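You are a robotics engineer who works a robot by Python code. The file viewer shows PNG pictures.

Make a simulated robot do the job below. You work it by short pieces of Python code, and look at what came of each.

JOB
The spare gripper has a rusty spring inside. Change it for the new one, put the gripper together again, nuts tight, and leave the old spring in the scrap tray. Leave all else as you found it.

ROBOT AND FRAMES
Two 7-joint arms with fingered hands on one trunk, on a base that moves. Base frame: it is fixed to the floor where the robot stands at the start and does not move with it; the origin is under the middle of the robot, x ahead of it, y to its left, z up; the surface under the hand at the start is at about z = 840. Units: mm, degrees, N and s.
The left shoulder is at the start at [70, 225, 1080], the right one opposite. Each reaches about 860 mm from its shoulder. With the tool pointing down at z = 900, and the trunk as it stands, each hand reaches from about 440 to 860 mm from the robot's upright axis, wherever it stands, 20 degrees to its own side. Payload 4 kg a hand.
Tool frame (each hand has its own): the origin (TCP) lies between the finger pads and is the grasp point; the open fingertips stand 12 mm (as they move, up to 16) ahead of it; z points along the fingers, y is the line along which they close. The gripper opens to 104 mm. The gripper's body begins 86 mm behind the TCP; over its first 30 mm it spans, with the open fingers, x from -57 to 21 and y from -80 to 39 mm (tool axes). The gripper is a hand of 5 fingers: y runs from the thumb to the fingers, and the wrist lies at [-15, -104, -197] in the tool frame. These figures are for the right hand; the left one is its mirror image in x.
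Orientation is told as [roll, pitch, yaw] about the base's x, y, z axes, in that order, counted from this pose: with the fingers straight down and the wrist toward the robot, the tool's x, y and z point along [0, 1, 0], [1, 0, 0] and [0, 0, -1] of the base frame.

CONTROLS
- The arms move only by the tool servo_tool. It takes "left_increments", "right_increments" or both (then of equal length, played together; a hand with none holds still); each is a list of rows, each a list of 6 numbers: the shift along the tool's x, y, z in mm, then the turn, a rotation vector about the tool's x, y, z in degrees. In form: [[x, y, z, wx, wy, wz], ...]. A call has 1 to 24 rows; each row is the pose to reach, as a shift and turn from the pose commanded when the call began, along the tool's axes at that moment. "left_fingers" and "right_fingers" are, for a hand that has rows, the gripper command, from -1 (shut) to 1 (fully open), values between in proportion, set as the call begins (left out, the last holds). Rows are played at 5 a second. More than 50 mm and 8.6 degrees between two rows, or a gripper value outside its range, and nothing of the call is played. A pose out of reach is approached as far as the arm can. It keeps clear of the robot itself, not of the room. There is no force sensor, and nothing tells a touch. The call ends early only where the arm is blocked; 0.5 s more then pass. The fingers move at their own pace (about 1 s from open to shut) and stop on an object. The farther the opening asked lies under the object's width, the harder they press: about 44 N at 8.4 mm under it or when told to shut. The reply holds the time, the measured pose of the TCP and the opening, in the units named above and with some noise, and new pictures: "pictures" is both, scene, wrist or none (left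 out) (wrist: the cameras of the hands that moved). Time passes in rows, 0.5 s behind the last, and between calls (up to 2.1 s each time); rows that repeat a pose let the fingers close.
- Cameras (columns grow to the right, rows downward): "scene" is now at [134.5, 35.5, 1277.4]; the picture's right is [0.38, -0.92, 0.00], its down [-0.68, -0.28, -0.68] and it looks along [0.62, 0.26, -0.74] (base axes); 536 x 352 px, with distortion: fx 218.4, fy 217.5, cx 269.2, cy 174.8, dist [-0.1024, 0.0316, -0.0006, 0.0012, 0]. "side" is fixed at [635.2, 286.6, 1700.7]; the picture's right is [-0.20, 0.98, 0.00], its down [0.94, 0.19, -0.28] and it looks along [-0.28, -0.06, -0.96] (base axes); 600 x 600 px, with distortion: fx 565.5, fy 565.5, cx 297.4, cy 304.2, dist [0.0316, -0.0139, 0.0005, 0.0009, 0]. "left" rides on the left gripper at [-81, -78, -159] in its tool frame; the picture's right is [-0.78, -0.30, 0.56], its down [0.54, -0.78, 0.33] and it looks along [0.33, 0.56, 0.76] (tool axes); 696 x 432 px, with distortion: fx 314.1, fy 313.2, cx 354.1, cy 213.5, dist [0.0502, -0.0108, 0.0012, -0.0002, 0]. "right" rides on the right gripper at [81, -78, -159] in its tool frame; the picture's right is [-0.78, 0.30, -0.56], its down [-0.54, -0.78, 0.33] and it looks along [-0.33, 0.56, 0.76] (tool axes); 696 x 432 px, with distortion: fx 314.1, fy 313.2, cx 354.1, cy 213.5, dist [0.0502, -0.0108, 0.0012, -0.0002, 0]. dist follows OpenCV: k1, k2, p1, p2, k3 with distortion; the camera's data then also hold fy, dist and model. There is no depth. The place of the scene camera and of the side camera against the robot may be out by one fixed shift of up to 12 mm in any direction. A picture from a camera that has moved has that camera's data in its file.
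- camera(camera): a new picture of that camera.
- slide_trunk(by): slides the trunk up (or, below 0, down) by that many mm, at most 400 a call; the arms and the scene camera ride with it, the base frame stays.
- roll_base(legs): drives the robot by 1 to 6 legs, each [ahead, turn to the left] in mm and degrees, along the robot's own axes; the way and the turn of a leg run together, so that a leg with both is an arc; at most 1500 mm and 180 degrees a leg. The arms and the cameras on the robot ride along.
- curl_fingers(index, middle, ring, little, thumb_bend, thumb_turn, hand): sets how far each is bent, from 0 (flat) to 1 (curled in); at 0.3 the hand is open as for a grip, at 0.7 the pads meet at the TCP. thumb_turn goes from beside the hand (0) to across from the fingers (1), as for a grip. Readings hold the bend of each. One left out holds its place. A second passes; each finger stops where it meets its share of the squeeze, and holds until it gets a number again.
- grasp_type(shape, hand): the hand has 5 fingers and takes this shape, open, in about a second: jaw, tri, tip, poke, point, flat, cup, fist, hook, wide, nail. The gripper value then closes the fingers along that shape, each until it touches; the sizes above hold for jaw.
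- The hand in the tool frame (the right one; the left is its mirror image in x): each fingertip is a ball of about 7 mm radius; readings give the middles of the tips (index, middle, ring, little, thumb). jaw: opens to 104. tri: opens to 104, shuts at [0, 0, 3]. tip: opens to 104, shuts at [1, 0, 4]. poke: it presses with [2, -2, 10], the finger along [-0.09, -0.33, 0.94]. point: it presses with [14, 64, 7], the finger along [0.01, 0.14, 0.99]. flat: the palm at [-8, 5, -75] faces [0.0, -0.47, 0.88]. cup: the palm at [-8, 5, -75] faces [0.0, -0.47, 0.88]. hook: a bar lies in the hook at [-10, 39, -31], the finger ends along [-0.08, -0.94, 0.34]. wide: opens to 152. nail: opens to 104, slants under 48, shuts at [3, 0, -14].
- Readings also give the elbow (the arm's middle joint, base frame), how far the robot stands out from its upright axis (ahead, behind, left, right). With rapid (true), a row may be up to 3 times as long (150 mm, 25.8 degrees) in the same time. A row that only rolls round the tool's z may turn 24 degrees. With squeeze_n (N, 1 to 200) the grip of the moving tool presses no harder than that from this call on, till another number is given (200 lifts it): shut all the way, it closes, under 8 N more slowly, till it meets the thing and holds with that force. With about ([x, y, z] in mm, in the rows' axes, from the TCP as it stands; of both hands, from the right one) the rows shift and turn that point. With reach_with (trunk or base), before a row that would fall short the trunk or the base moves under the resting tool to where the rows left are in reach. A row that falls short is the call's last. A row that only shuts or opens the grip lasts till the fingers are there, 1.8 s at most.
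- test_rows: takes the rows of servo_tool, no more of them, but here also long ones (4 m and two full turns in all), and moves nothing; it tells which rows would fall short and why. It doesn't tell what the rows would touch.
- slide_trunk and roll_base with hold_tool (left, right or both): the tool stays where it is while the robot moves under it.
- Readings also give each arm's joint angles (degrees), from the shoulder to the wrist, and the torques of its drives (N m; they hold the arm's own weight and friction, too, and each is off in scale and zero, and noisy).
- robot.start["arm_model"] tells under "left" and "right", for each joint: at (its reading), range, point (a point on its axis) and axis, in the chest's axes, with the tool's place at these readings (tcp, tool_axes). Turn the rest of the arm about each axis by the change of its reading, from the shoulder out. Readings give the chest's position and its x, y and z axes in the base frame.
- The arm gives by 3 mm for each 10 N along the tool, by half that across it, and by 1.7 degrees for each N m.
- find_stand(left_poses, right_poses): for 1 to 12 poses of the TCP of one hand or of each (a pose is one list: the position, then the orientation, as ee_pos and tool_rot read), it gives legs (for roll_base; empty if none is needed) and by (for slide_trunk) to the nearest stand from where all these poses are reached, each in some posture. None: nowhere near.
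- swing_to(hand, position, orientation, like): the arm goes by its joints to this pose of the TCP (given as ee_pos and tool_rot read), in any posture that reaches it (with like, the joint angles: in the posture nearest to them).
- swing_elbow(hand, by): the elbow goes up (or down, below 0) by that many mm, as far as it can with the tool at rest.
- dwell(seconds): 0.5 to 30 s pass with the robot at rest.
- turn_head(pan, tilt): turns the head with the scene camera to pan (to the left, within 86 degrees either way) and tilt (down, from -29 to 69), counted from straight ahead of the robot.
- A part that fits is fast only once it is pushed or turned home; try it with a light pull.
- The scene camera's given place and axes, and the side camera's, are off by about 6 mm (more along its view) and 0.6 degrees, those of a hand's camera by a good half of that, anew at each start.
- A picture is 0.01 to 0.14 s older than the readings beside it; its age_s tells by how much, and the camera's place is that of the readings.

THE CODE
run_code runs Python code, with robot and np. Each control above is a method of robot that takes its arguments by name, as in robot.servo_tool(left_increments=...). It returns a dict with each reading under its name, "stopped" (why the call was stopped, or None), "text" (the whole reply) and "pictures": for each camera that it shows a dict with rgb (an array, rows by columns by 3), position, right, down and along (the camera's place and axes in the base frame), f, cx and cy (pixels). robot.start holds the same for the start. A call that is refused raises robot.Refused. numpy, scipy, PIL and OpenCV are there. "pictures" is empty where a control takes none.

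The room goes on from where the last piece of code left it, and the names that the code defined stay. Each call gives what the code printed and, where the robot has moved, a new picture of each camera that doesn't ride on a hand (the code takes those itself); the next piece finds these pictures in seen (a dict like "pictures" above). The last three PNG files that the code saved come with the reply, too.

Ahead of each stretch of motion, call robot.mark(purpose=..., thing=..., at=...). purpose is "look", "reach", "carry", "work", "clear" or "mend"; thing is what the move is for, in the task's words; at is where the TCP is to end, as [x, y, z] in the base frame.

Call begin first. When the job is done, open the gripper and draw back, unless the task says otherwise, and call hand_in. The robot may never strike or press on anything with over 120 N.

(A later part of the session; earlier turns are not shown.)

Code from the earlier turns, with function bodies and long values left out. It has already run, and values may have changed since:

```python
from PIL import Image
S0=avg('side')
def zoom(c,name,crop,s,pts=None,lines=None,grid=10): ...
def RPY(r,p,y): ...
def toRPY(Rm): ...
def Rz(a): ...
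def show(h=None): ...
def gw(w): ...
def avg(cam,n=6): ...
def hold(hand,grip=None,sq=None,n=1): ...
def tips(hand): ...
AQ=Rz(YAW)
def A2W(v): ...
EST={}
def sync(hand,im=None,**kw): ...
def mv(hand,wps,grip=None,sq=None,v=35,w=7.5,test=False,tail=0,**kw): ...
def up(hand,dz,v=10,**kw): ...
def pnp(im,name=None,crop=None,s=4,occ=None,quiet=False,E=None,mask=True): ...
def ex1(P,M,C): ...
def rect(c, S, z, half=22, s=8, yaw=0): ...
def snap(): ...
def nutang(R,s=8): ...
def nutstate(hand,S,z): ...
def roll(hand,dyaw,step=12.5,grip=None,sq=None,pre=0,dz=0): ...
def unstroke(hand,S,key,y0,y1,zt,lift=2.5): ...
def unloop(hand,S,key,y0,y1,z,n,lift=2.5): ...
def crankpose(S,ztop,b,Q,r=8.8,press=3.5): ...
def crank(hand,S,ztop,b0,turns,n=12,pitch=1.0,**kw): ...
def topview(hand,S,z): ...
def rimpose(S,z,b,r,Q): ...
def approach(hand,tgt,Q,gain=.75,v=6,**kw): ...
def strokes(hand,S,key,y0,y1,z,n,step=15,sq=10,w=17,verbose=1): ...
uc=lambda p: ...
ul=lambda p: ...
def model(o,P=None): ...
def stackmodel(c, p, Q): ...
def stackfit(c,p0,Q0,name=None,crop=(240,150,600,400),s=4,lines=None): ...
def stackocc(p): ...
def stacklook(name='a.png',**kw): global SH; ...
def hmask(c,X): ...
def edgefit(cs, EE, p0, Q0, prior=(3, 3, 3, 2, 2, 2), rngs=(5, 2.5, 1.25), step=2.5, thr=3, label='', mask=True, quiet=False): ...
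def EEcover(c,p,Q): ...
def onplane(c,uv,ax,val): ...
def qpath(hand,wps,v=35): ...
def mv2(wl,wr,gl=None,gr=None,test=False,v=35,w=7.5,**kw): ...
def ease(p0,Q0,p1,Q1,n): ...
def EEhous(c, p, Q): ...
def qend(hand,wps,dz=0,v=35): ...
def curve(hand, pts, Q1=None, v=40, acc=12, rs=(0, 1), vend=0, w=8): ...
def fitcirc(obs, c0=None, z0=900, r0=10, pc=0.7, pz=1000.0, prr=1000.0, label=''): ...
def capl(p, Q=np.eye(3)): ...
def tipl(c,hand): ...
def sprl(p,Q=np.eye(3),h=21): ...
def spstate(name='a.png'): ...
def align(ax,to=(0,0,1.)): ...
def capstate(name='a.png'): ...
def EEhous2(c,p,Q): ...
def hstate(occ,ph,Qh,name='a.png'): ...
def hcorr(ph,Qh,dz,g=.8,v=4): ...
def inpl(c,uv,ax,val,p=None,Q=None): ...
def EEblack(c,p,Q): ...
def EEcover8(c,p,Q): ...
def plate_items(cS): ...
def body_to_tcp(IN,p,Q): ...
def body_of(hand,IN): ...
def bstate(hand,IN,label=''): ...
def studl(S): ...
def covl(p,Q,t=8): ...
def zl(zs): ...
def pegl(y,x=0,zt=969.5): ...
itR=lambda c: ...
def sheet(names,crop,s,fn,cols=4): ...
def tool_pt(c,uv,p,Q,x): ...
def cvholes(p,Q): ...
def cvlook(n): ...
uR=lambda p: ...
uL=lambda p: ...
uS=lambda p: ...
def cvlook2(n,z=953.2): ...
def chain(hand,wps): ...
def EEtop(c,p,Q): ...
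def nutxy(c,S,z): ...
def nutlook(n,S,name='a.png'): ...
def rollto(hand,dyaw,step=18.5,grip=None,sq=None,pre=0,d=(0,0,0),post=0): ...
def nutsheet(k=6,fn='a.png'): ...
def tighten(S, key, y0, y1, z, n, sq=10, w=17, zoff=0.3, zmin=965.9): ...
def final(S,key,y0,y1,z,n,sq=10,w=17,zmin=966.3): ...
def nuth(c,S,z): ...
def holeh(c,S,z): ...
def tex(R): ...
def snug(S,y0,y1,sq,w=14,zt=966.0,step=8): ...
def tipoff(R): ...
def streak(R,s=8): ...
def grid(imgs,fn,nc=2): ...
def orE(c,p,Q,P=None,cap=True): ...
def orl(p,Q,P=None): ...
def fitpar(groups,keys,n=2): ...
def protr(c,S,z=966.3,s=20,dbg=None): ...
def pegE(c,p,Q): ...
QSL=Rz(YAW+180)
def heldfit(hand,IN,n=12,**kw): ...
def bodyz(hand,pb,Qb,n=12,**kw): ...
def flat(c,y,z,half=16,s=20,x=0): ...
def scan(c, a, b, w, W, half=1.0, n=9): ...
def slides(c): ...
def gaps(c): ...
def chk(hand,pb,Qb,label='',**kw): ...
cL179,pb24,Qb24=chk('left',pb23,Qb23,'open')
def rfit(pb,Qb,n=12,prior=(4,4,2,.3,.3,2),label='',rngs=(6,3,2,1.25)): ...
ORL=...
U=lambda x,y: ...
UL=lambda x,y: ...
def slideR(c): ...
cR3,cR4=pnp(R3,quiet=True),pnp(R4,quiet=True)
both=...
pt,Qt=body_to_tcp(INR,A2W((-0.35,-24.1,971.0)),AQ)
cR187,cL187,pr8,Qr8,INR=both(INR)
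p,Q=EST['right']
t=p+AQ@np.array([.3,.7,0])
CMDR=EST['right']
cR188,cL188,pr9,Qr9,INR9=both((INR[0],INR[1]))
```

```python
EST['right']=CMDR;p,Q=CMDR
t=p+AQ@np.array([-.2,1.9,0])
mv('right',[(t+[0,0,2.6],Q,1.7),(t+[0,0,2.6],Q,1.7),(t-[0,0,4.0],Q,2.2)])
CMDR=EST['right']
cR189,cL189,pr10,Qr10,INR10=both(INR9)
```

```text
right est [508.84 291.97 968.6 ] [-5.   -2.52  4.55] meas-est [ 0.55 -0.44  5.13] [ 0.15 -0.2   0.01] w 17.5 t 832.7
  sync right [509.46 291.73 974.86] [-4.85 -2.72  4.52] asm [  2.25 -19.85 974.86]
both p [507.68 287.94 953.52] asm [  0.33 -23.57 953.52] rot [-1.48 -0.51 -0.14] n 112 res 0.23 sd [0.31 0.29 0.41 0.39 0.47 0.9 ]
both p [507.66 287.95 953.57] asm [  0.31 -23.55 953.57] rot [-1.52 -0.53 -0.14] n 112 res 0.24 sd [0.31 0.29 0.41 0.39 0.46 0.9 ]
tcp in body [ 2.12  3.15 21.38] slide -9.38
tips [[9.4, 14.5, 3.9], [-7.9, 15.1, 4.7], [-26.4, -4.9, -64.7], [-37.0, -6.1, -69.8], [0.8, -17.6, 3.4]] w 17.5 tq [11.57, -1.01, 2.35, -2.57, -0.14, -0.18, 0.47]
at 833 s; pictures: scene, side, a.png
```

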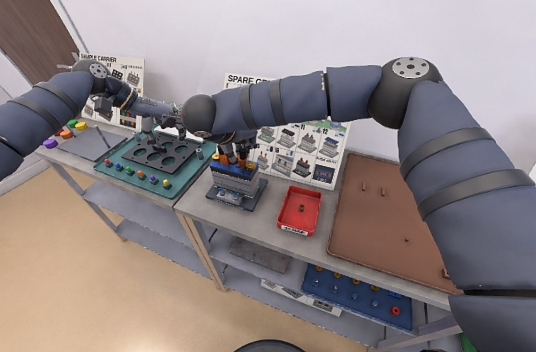

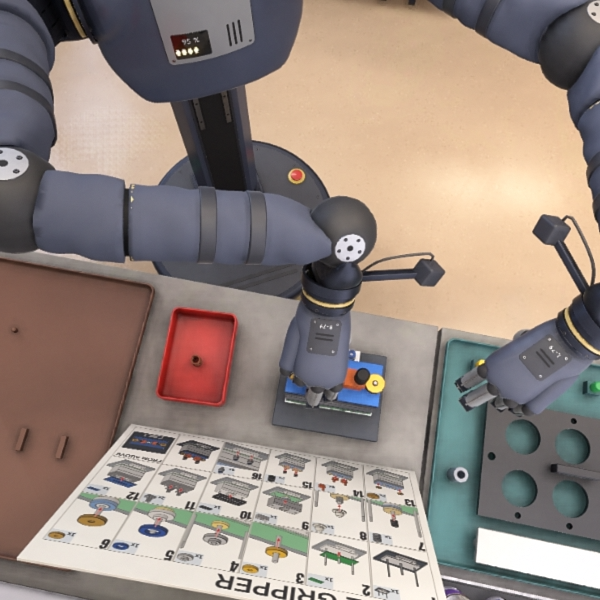

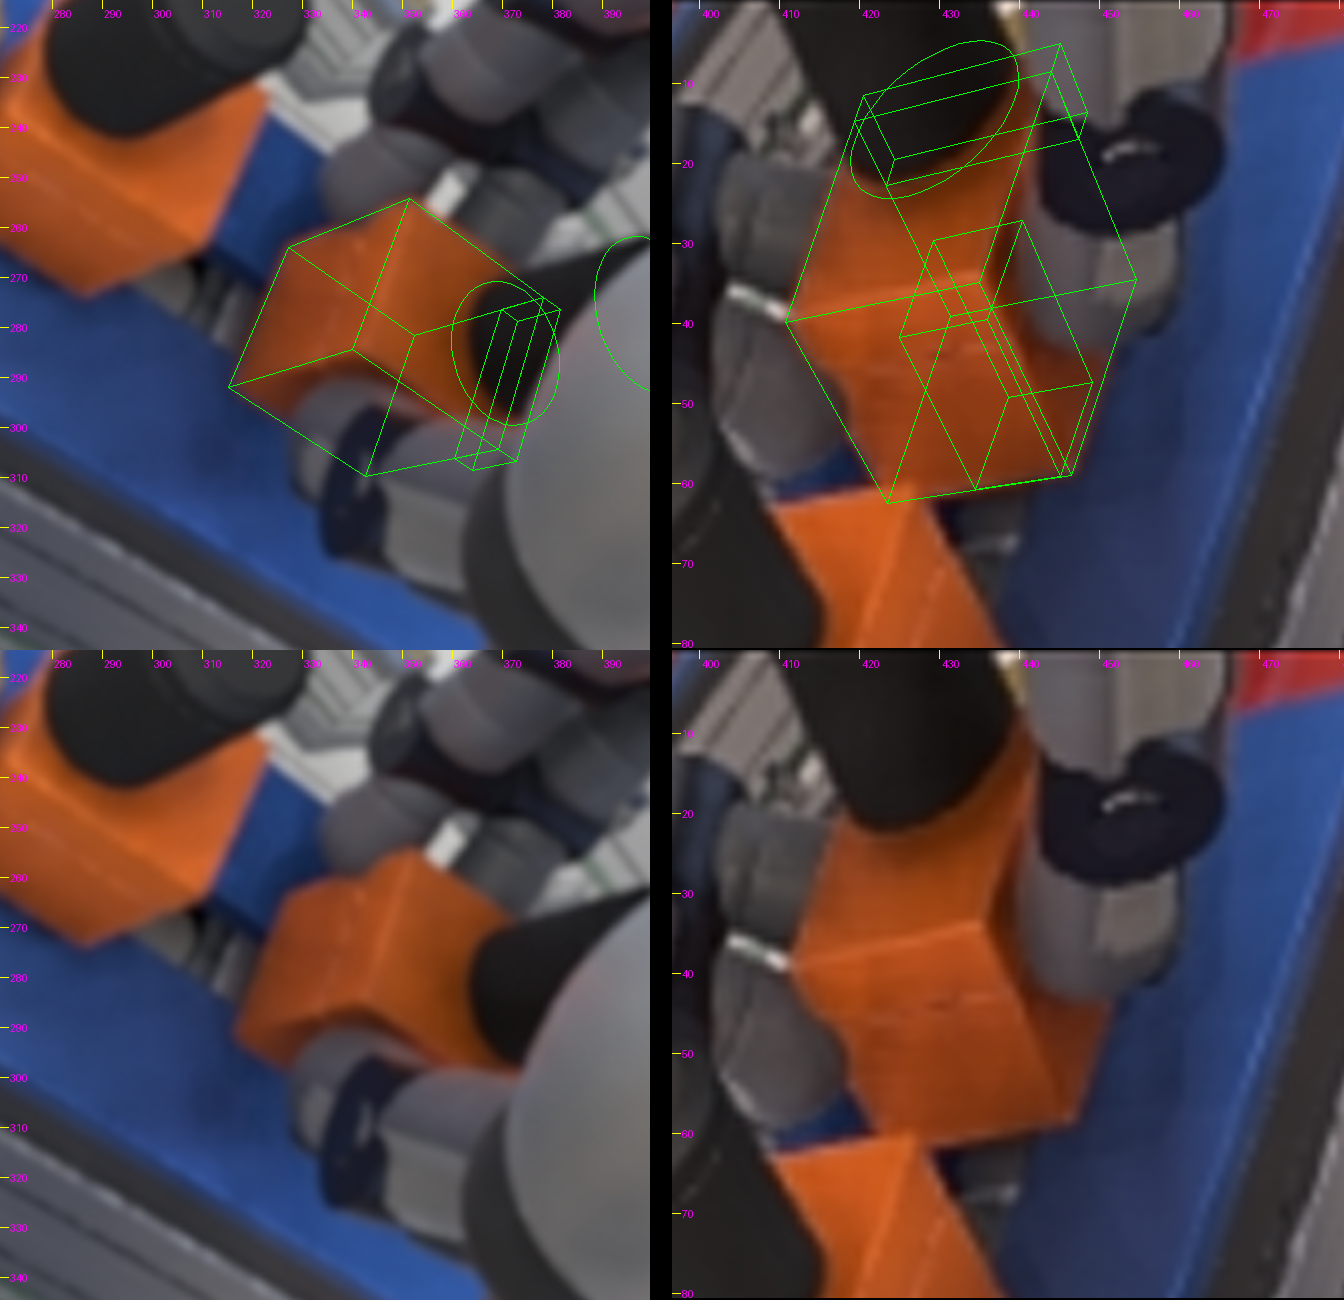

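```python
EST['right']=CMDR;p,Q=CMDR
robot.mark(purpose='clear',thing='right orange finger',at=[470,150,1040])
mv('right',[(p+AQ@np.array([-.3,0,5.0]),Q,2.5)])
hold('right',gw(44),n=2)
cR190=sync('right',avg('right',16),occ=ORL,quiet=True);cL190=pnp(avg('left',16),occ=ORL+[((-45,-80,960),(45,5,1100))],quiet=True)
pr11,Qr11=edgefit([cR190,cL190],orE,pr10,Qr10,prior=(2,2,2,3,3,3),rngs=(4,2.5,1.25),mask=False,label='both')
pr12,Qr12=edgefit([cR190],orE,pr11,Qr11,prior=(2,2,.6,3,3,3),rngs=(2,1.25),mask=False,label='right cam')
print(slideR(cR190));tips('right')
grid([flat(c,-14,953.,half=20,s=11) for c in (cR3,cR4,cR190)],'a.png',3)
```

```text
right est [508.54 291.96 973.6 ] [-5.   -2.52  4.55] meas-est [-0.33 -0.25  0.82] [-0.1  -0.11 -0.03] w 17.2 t 833.6
  sync right [507.78 291.46 975.83] [-5.   -2.68  4.52] asm [  0.56 -20.05 975.83]
both p [507.42 288.4  953.68] asm [  0.09 -23.1  953.68] rot [-1.59 -0.57  0.7 ] n 144 res 0.15 sd [0.21 0.25 0.35 0.35 0.32 0.61]
right cam p [507.33 288.57 953.89] asm [  0.   -22.92 953.89] rot [-1.28 -0.54  0.82] n 71 res 0.19 sd [0.28 0.29 0.5  0.42 0.41 0.77]
-8.9
tips [[8.5, 28.6, 3.8], [-9.0, 29.4, 4.0], [-24.6, -6.7, -55.0], [-36.1, -8.0, -61.4], [0.0, -29.8, 2.7]] w 44.0 tq [16.43, 0.35, 4.73, -3.18, -0.83, 0.12, 0.48]
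at 836 s; pictures: scene, side, a.png
```

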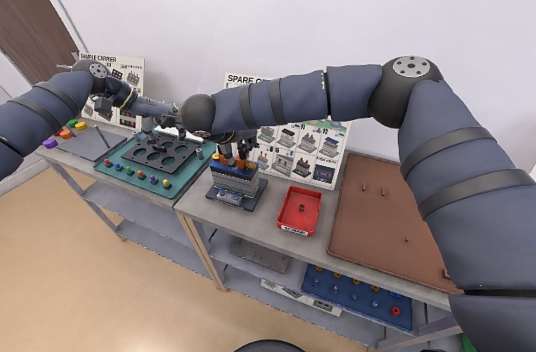

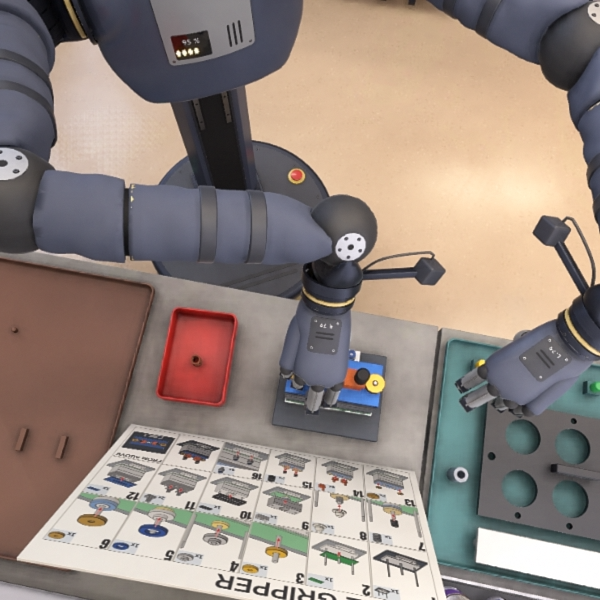

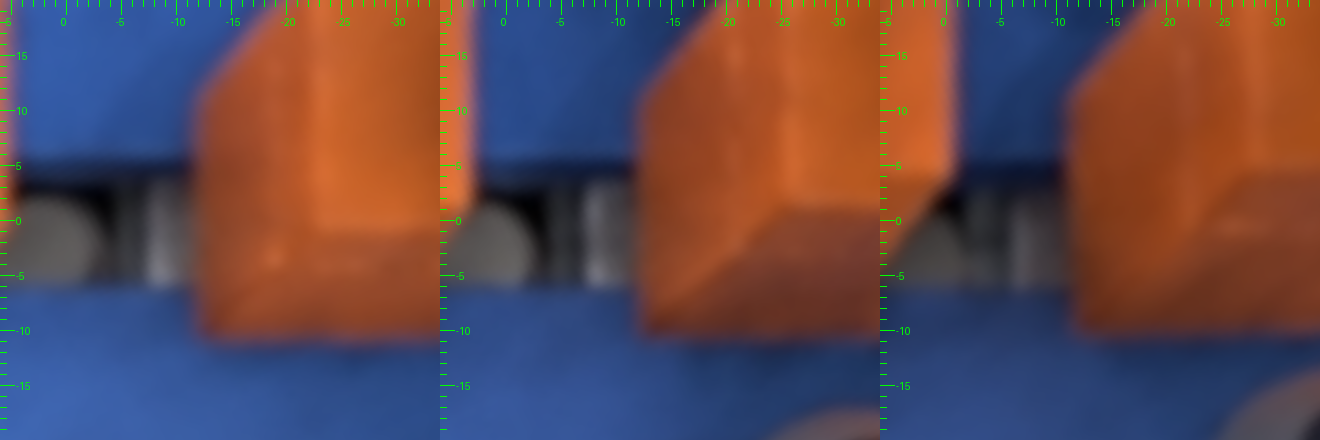

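```python
p,Q=EST['right']
robot.mark(purpose='clear',thing='right orange finger',at=[460,110,1040])
wps=curve('right',[(p[0],p[1],1005),(p[0]-2,p[1]-12,1034),(488,205,1045),(460,110,1040)],RPY(0,0,15),v=38,acc=9,rs=(.2,1))
print(len(wps),qend('right',wps,v=60))
if mv('right',wps,test=True,v=60):
    mv('right',wps,v=60);show()
    S191=avg('side',20);C191=avg('scene',20);L191=avg('left',16);R191=avg('right',10)
    ORB=ORL+[((-12,-41,953),(12,-10,1009))]
    cS191=pnp(S191,mask=False,occ=ORB);cL191=pnp(L191,occ=ORB);cS0=pnp(S0,mask=False,occ=ORB)
    grid([zoom(c,None,(265,330,400,450),5) for c in (cS0,cS191)]+[zoom(c,None,(190,130,290,220),6.6) for c in (C191,)]+[Image.fromarray(L191['rgb'])],'a.png')
```

```text
11 (array([ 118.,   41., -100.,  129., -105.,   91.,  -78.]), array([0.]))
11 every row is in reach
right fingertips at the last pose, as now bent (base frame): [[487.0, 126.0, 1034.0], [492.0, 109.0, 1034.0], [461.0, 84.0, 1093.0], [463.0, 73.0, 1100.0], [432.0, 102.0, 1035.0]]
right est [ 460.  110. 1040.] [-0.  0. 15.] meas-est [ 2.07 -0.7  -0.35] [ 0.02 -0.03 -0.04] w 44.0 t 838.5
left pos [477.0, 495.9, 1000.2] rot [0.1, 0.0, -43.3] w 44.5 tri q [91.3, 34.6, -81.8, 57.2, 114.9, -74.6, -52.7]
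right pos [462.5, 109.8, 1038.7] rot [0.0, 0.0, 15.1] w 44.0 tri q [117.1, 41.6, -100.1, 129.0, -105.6, 90.8, -78.9]
t 838.5 stopped None
pnp side n 292 / 335 med|res| 0.11 d [ 0.09  0.24 -0.32 -0.01  0.01  0.  ]
pnp left n 181 / 221 med|res| 0.17 d [ 0.36 -0.61 -0.17  0.    0.04  0.01]
pnp side n 291 / 335 med|res| 0.09 d [-0.53 -0.1  -0.1   0.   -0.02 -0.01]
at 839 s; pictures: scene, side, a.png
```

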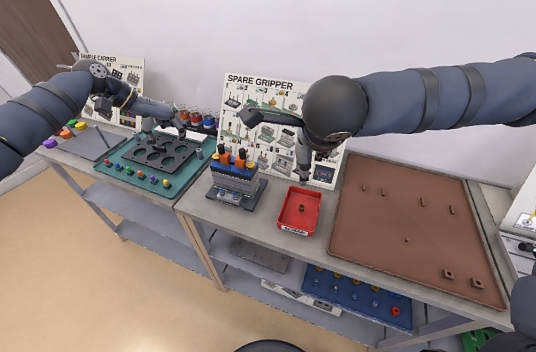

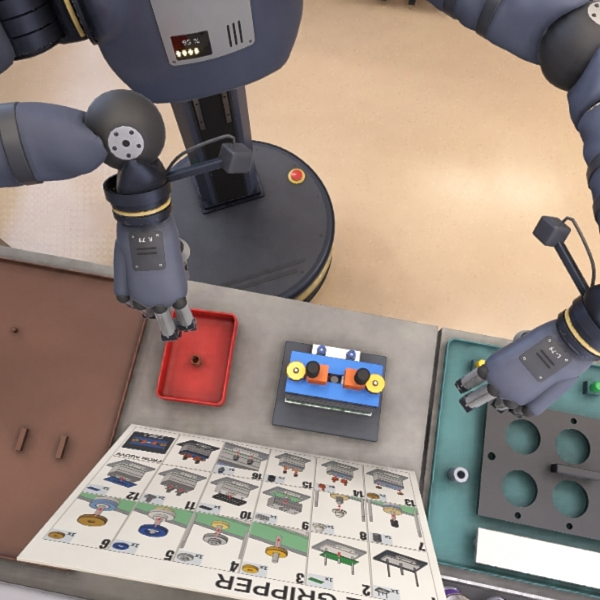

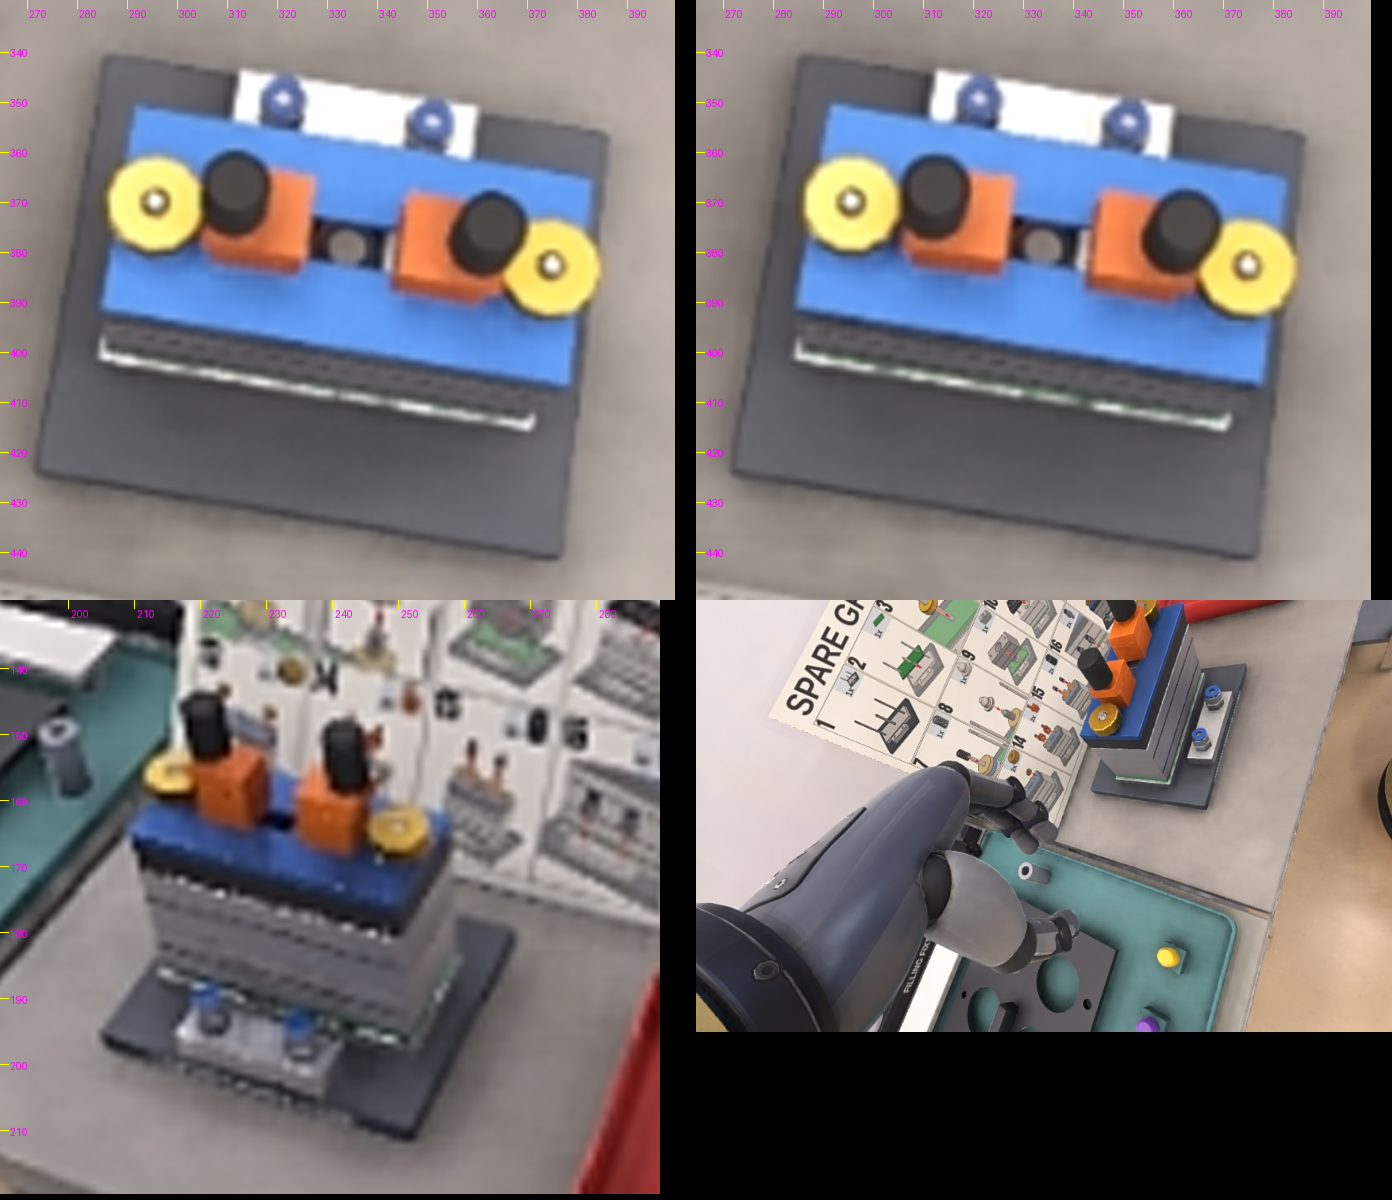

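```python
a=S0['rgb'].astype(float);b=S191['rgb'].astype(float);b2=b*(a[420:560,100:440].mean()/b[420:560,100:440].mean())
D=np.clip(np.abs(a-b2)*3,0,255).astype(np.uint8)
grid([Image.fromarray(x[230:600]).resize((1200,740),Image.LANCZOS) for x in (S0['rgb'],S191['rgb'])],'a.png',1)
Image.fromarray(D[230:600]).resize((1200,740),Image.LANCZOS).save('b.png')
pl,Ql=edgefit([cS191,cL191],orE,pb24,Qb24,prior=(2,2,2,2,2,2),rngs=(3,2,1.25),mask=False,label='left finger')
pr,Qr=edgefit([cS191,cL191],orE,pr11,Qr11,prior=(2,2,2,2,2,2),rngs=(3,2,1.25),mask=False,label='right finger')
for c,nm in ((cS0,'start'),(cS191,'now')):
    edgefit([c],orE,A2W((-.5,23.3,953.8)),QSL,prior=(2,2,.1,.1,.1,2),rngs=(2,1.25),mask=False,label=nm+' L');edgefit([c],orE,A2W((-.3,-23.3,953.8)),AQ,prior=(2,2,.1,.1,.1,2),rngs=(2,1.25),mask=False,label=nm+' R')
grid([zoom(cL191,None,(370,0,560,215),3.3,lines=orl(pl,Ql)+orl(pr,Qr)),zoom(cL191,None,(370,0,560,215),3.3),Image.fromarray(R191['rgb']),zoom(cS191,None,(145,300,250,415),6)],'c.png')
```

```text
left finger p [504.94 335.4  953.75] asm [ -0.73  23.96 953.75] rot [ -0.42  -0.45 179.54] n 123 res 0.1 sd [0.18 0.2  0.22 0.48 0.47 0.8 ]
right finger p [507.62 288.7  953.56] asm [  0.3  -22.81 953.56] rot [-0.4   0.01  1.46] n 130 res 0.12 sd [0.17 0.22 0.19 0.42 0.4  0.69]
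start L p [505.21 335.68 953.8 ] asm [ -0.45  24.24 953.8 ] rot [  -0.02   -0.   -179.92] n 71 res 0.12 sd [0.19 0.16 0.1  0.1  0.1  1.09]
start R p [506.89 287.64 953.8 ] asm [ -0.47 -23.84 953.8 ] rot [-0.    0.   -0.13] n 61 res 0.09 sd [0.2  0.15 0.1  0.1  0.1  1.04]
now L p [504.95 335.26 953.8 ] asm [ -0.72  23.82 953.8 ] rot [  -0.02    0.   -179.74] n 71 res 0.11 sd [0.19 0.16 0.1  0.1  0.1  1.1 ]
now R p [507.49 288.85 953.8 ] asm [  0.18 -22.65 953.8 ] rot [0.01 0.01 1.31] n 61 res 0.12 sd [0.2  0.16 0.1  0.1  0.1  1.07]
at 839 s; pictures: a.png, b.png, c.png
```

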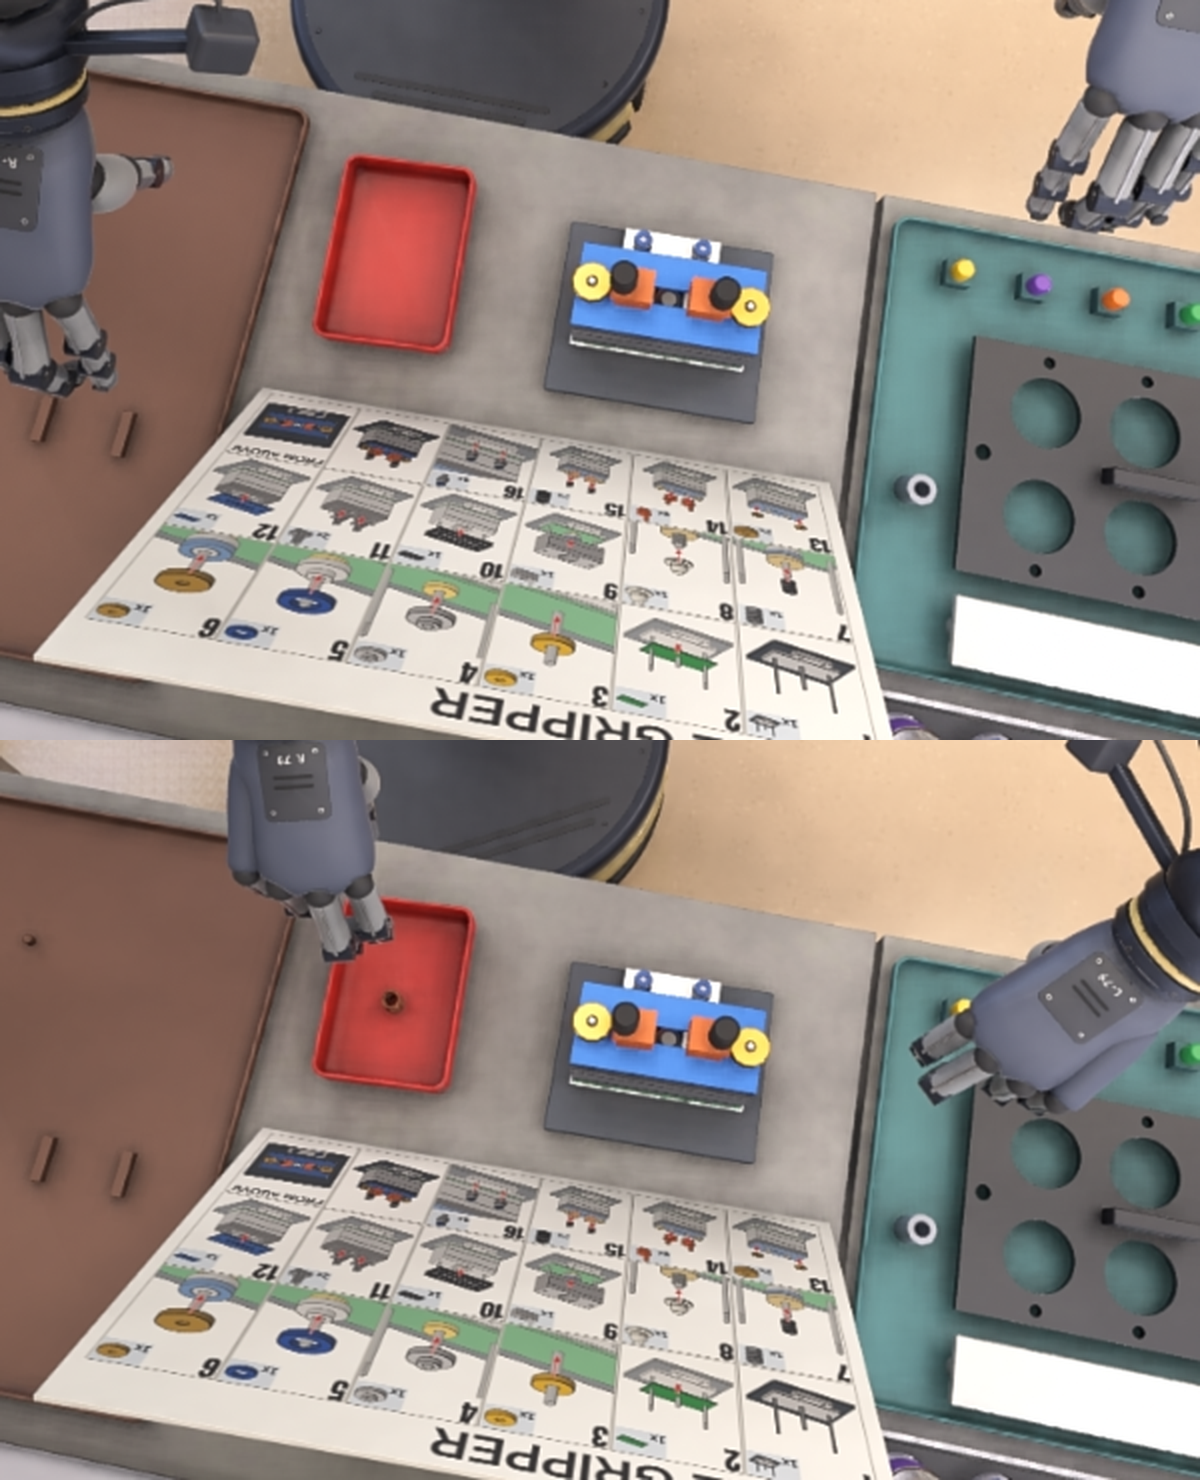

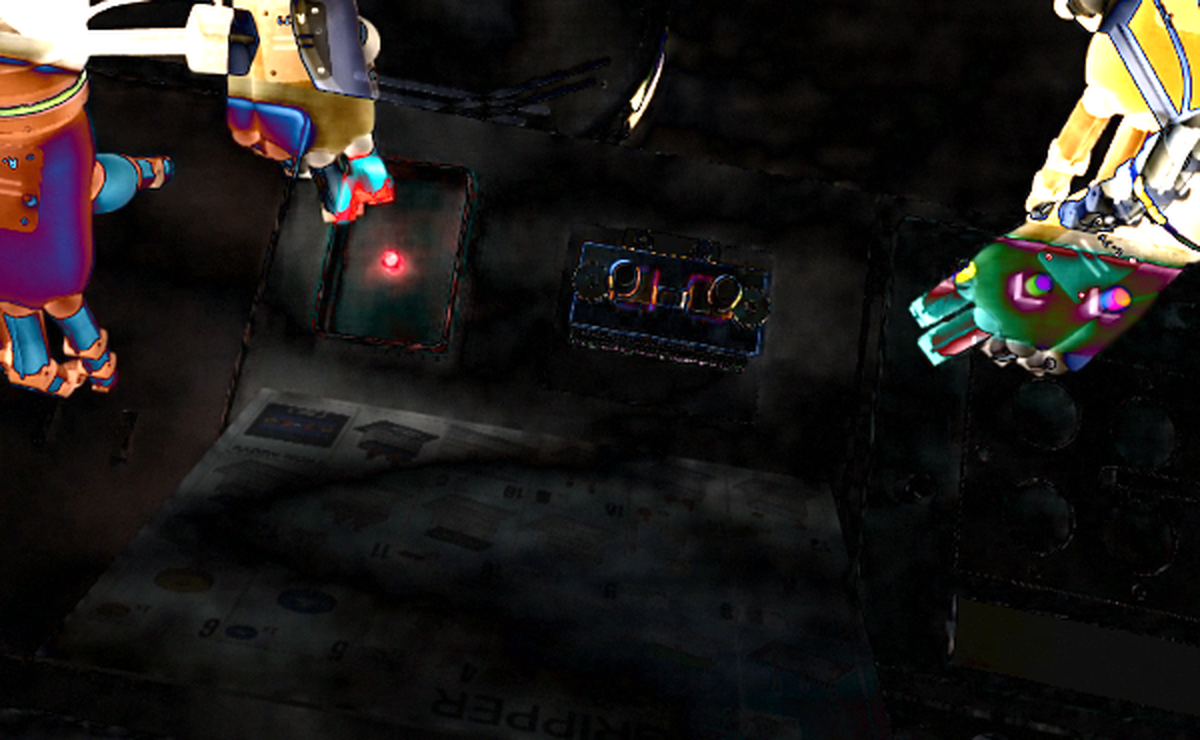

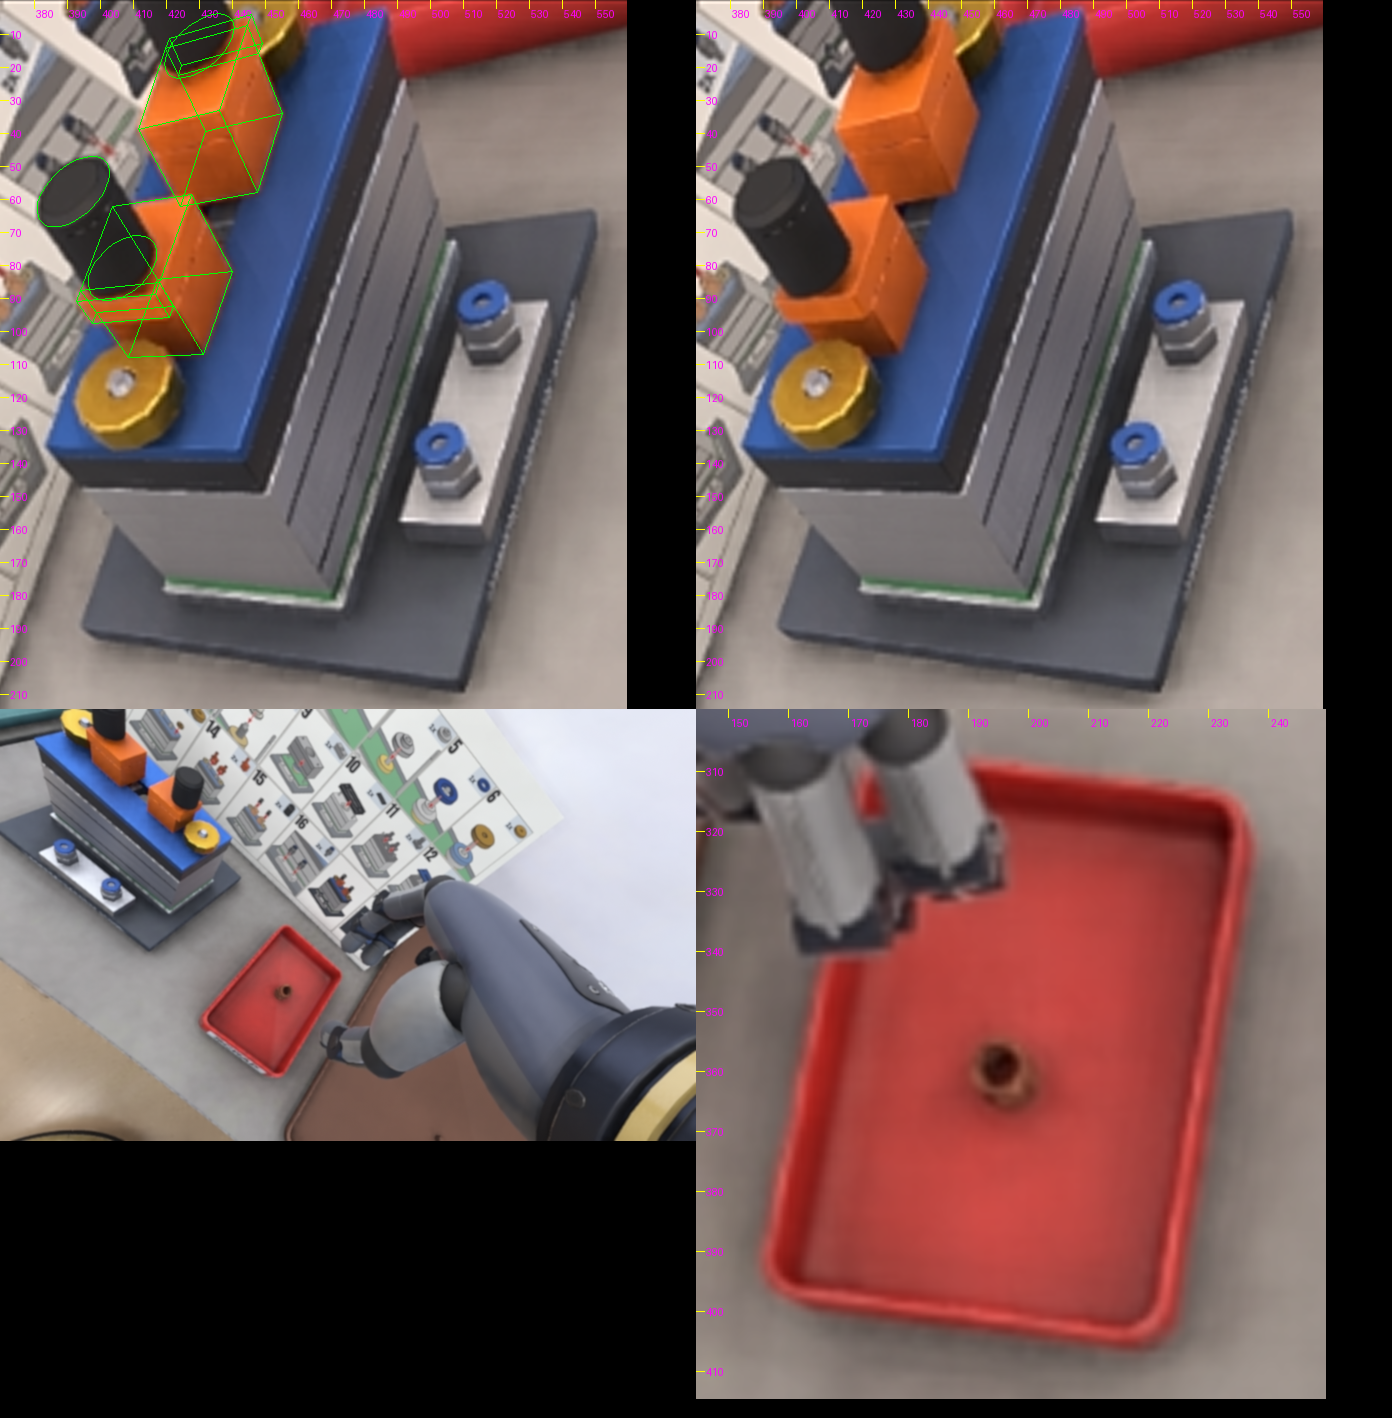

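Request:
hand_in()

```text
Handed in.
```

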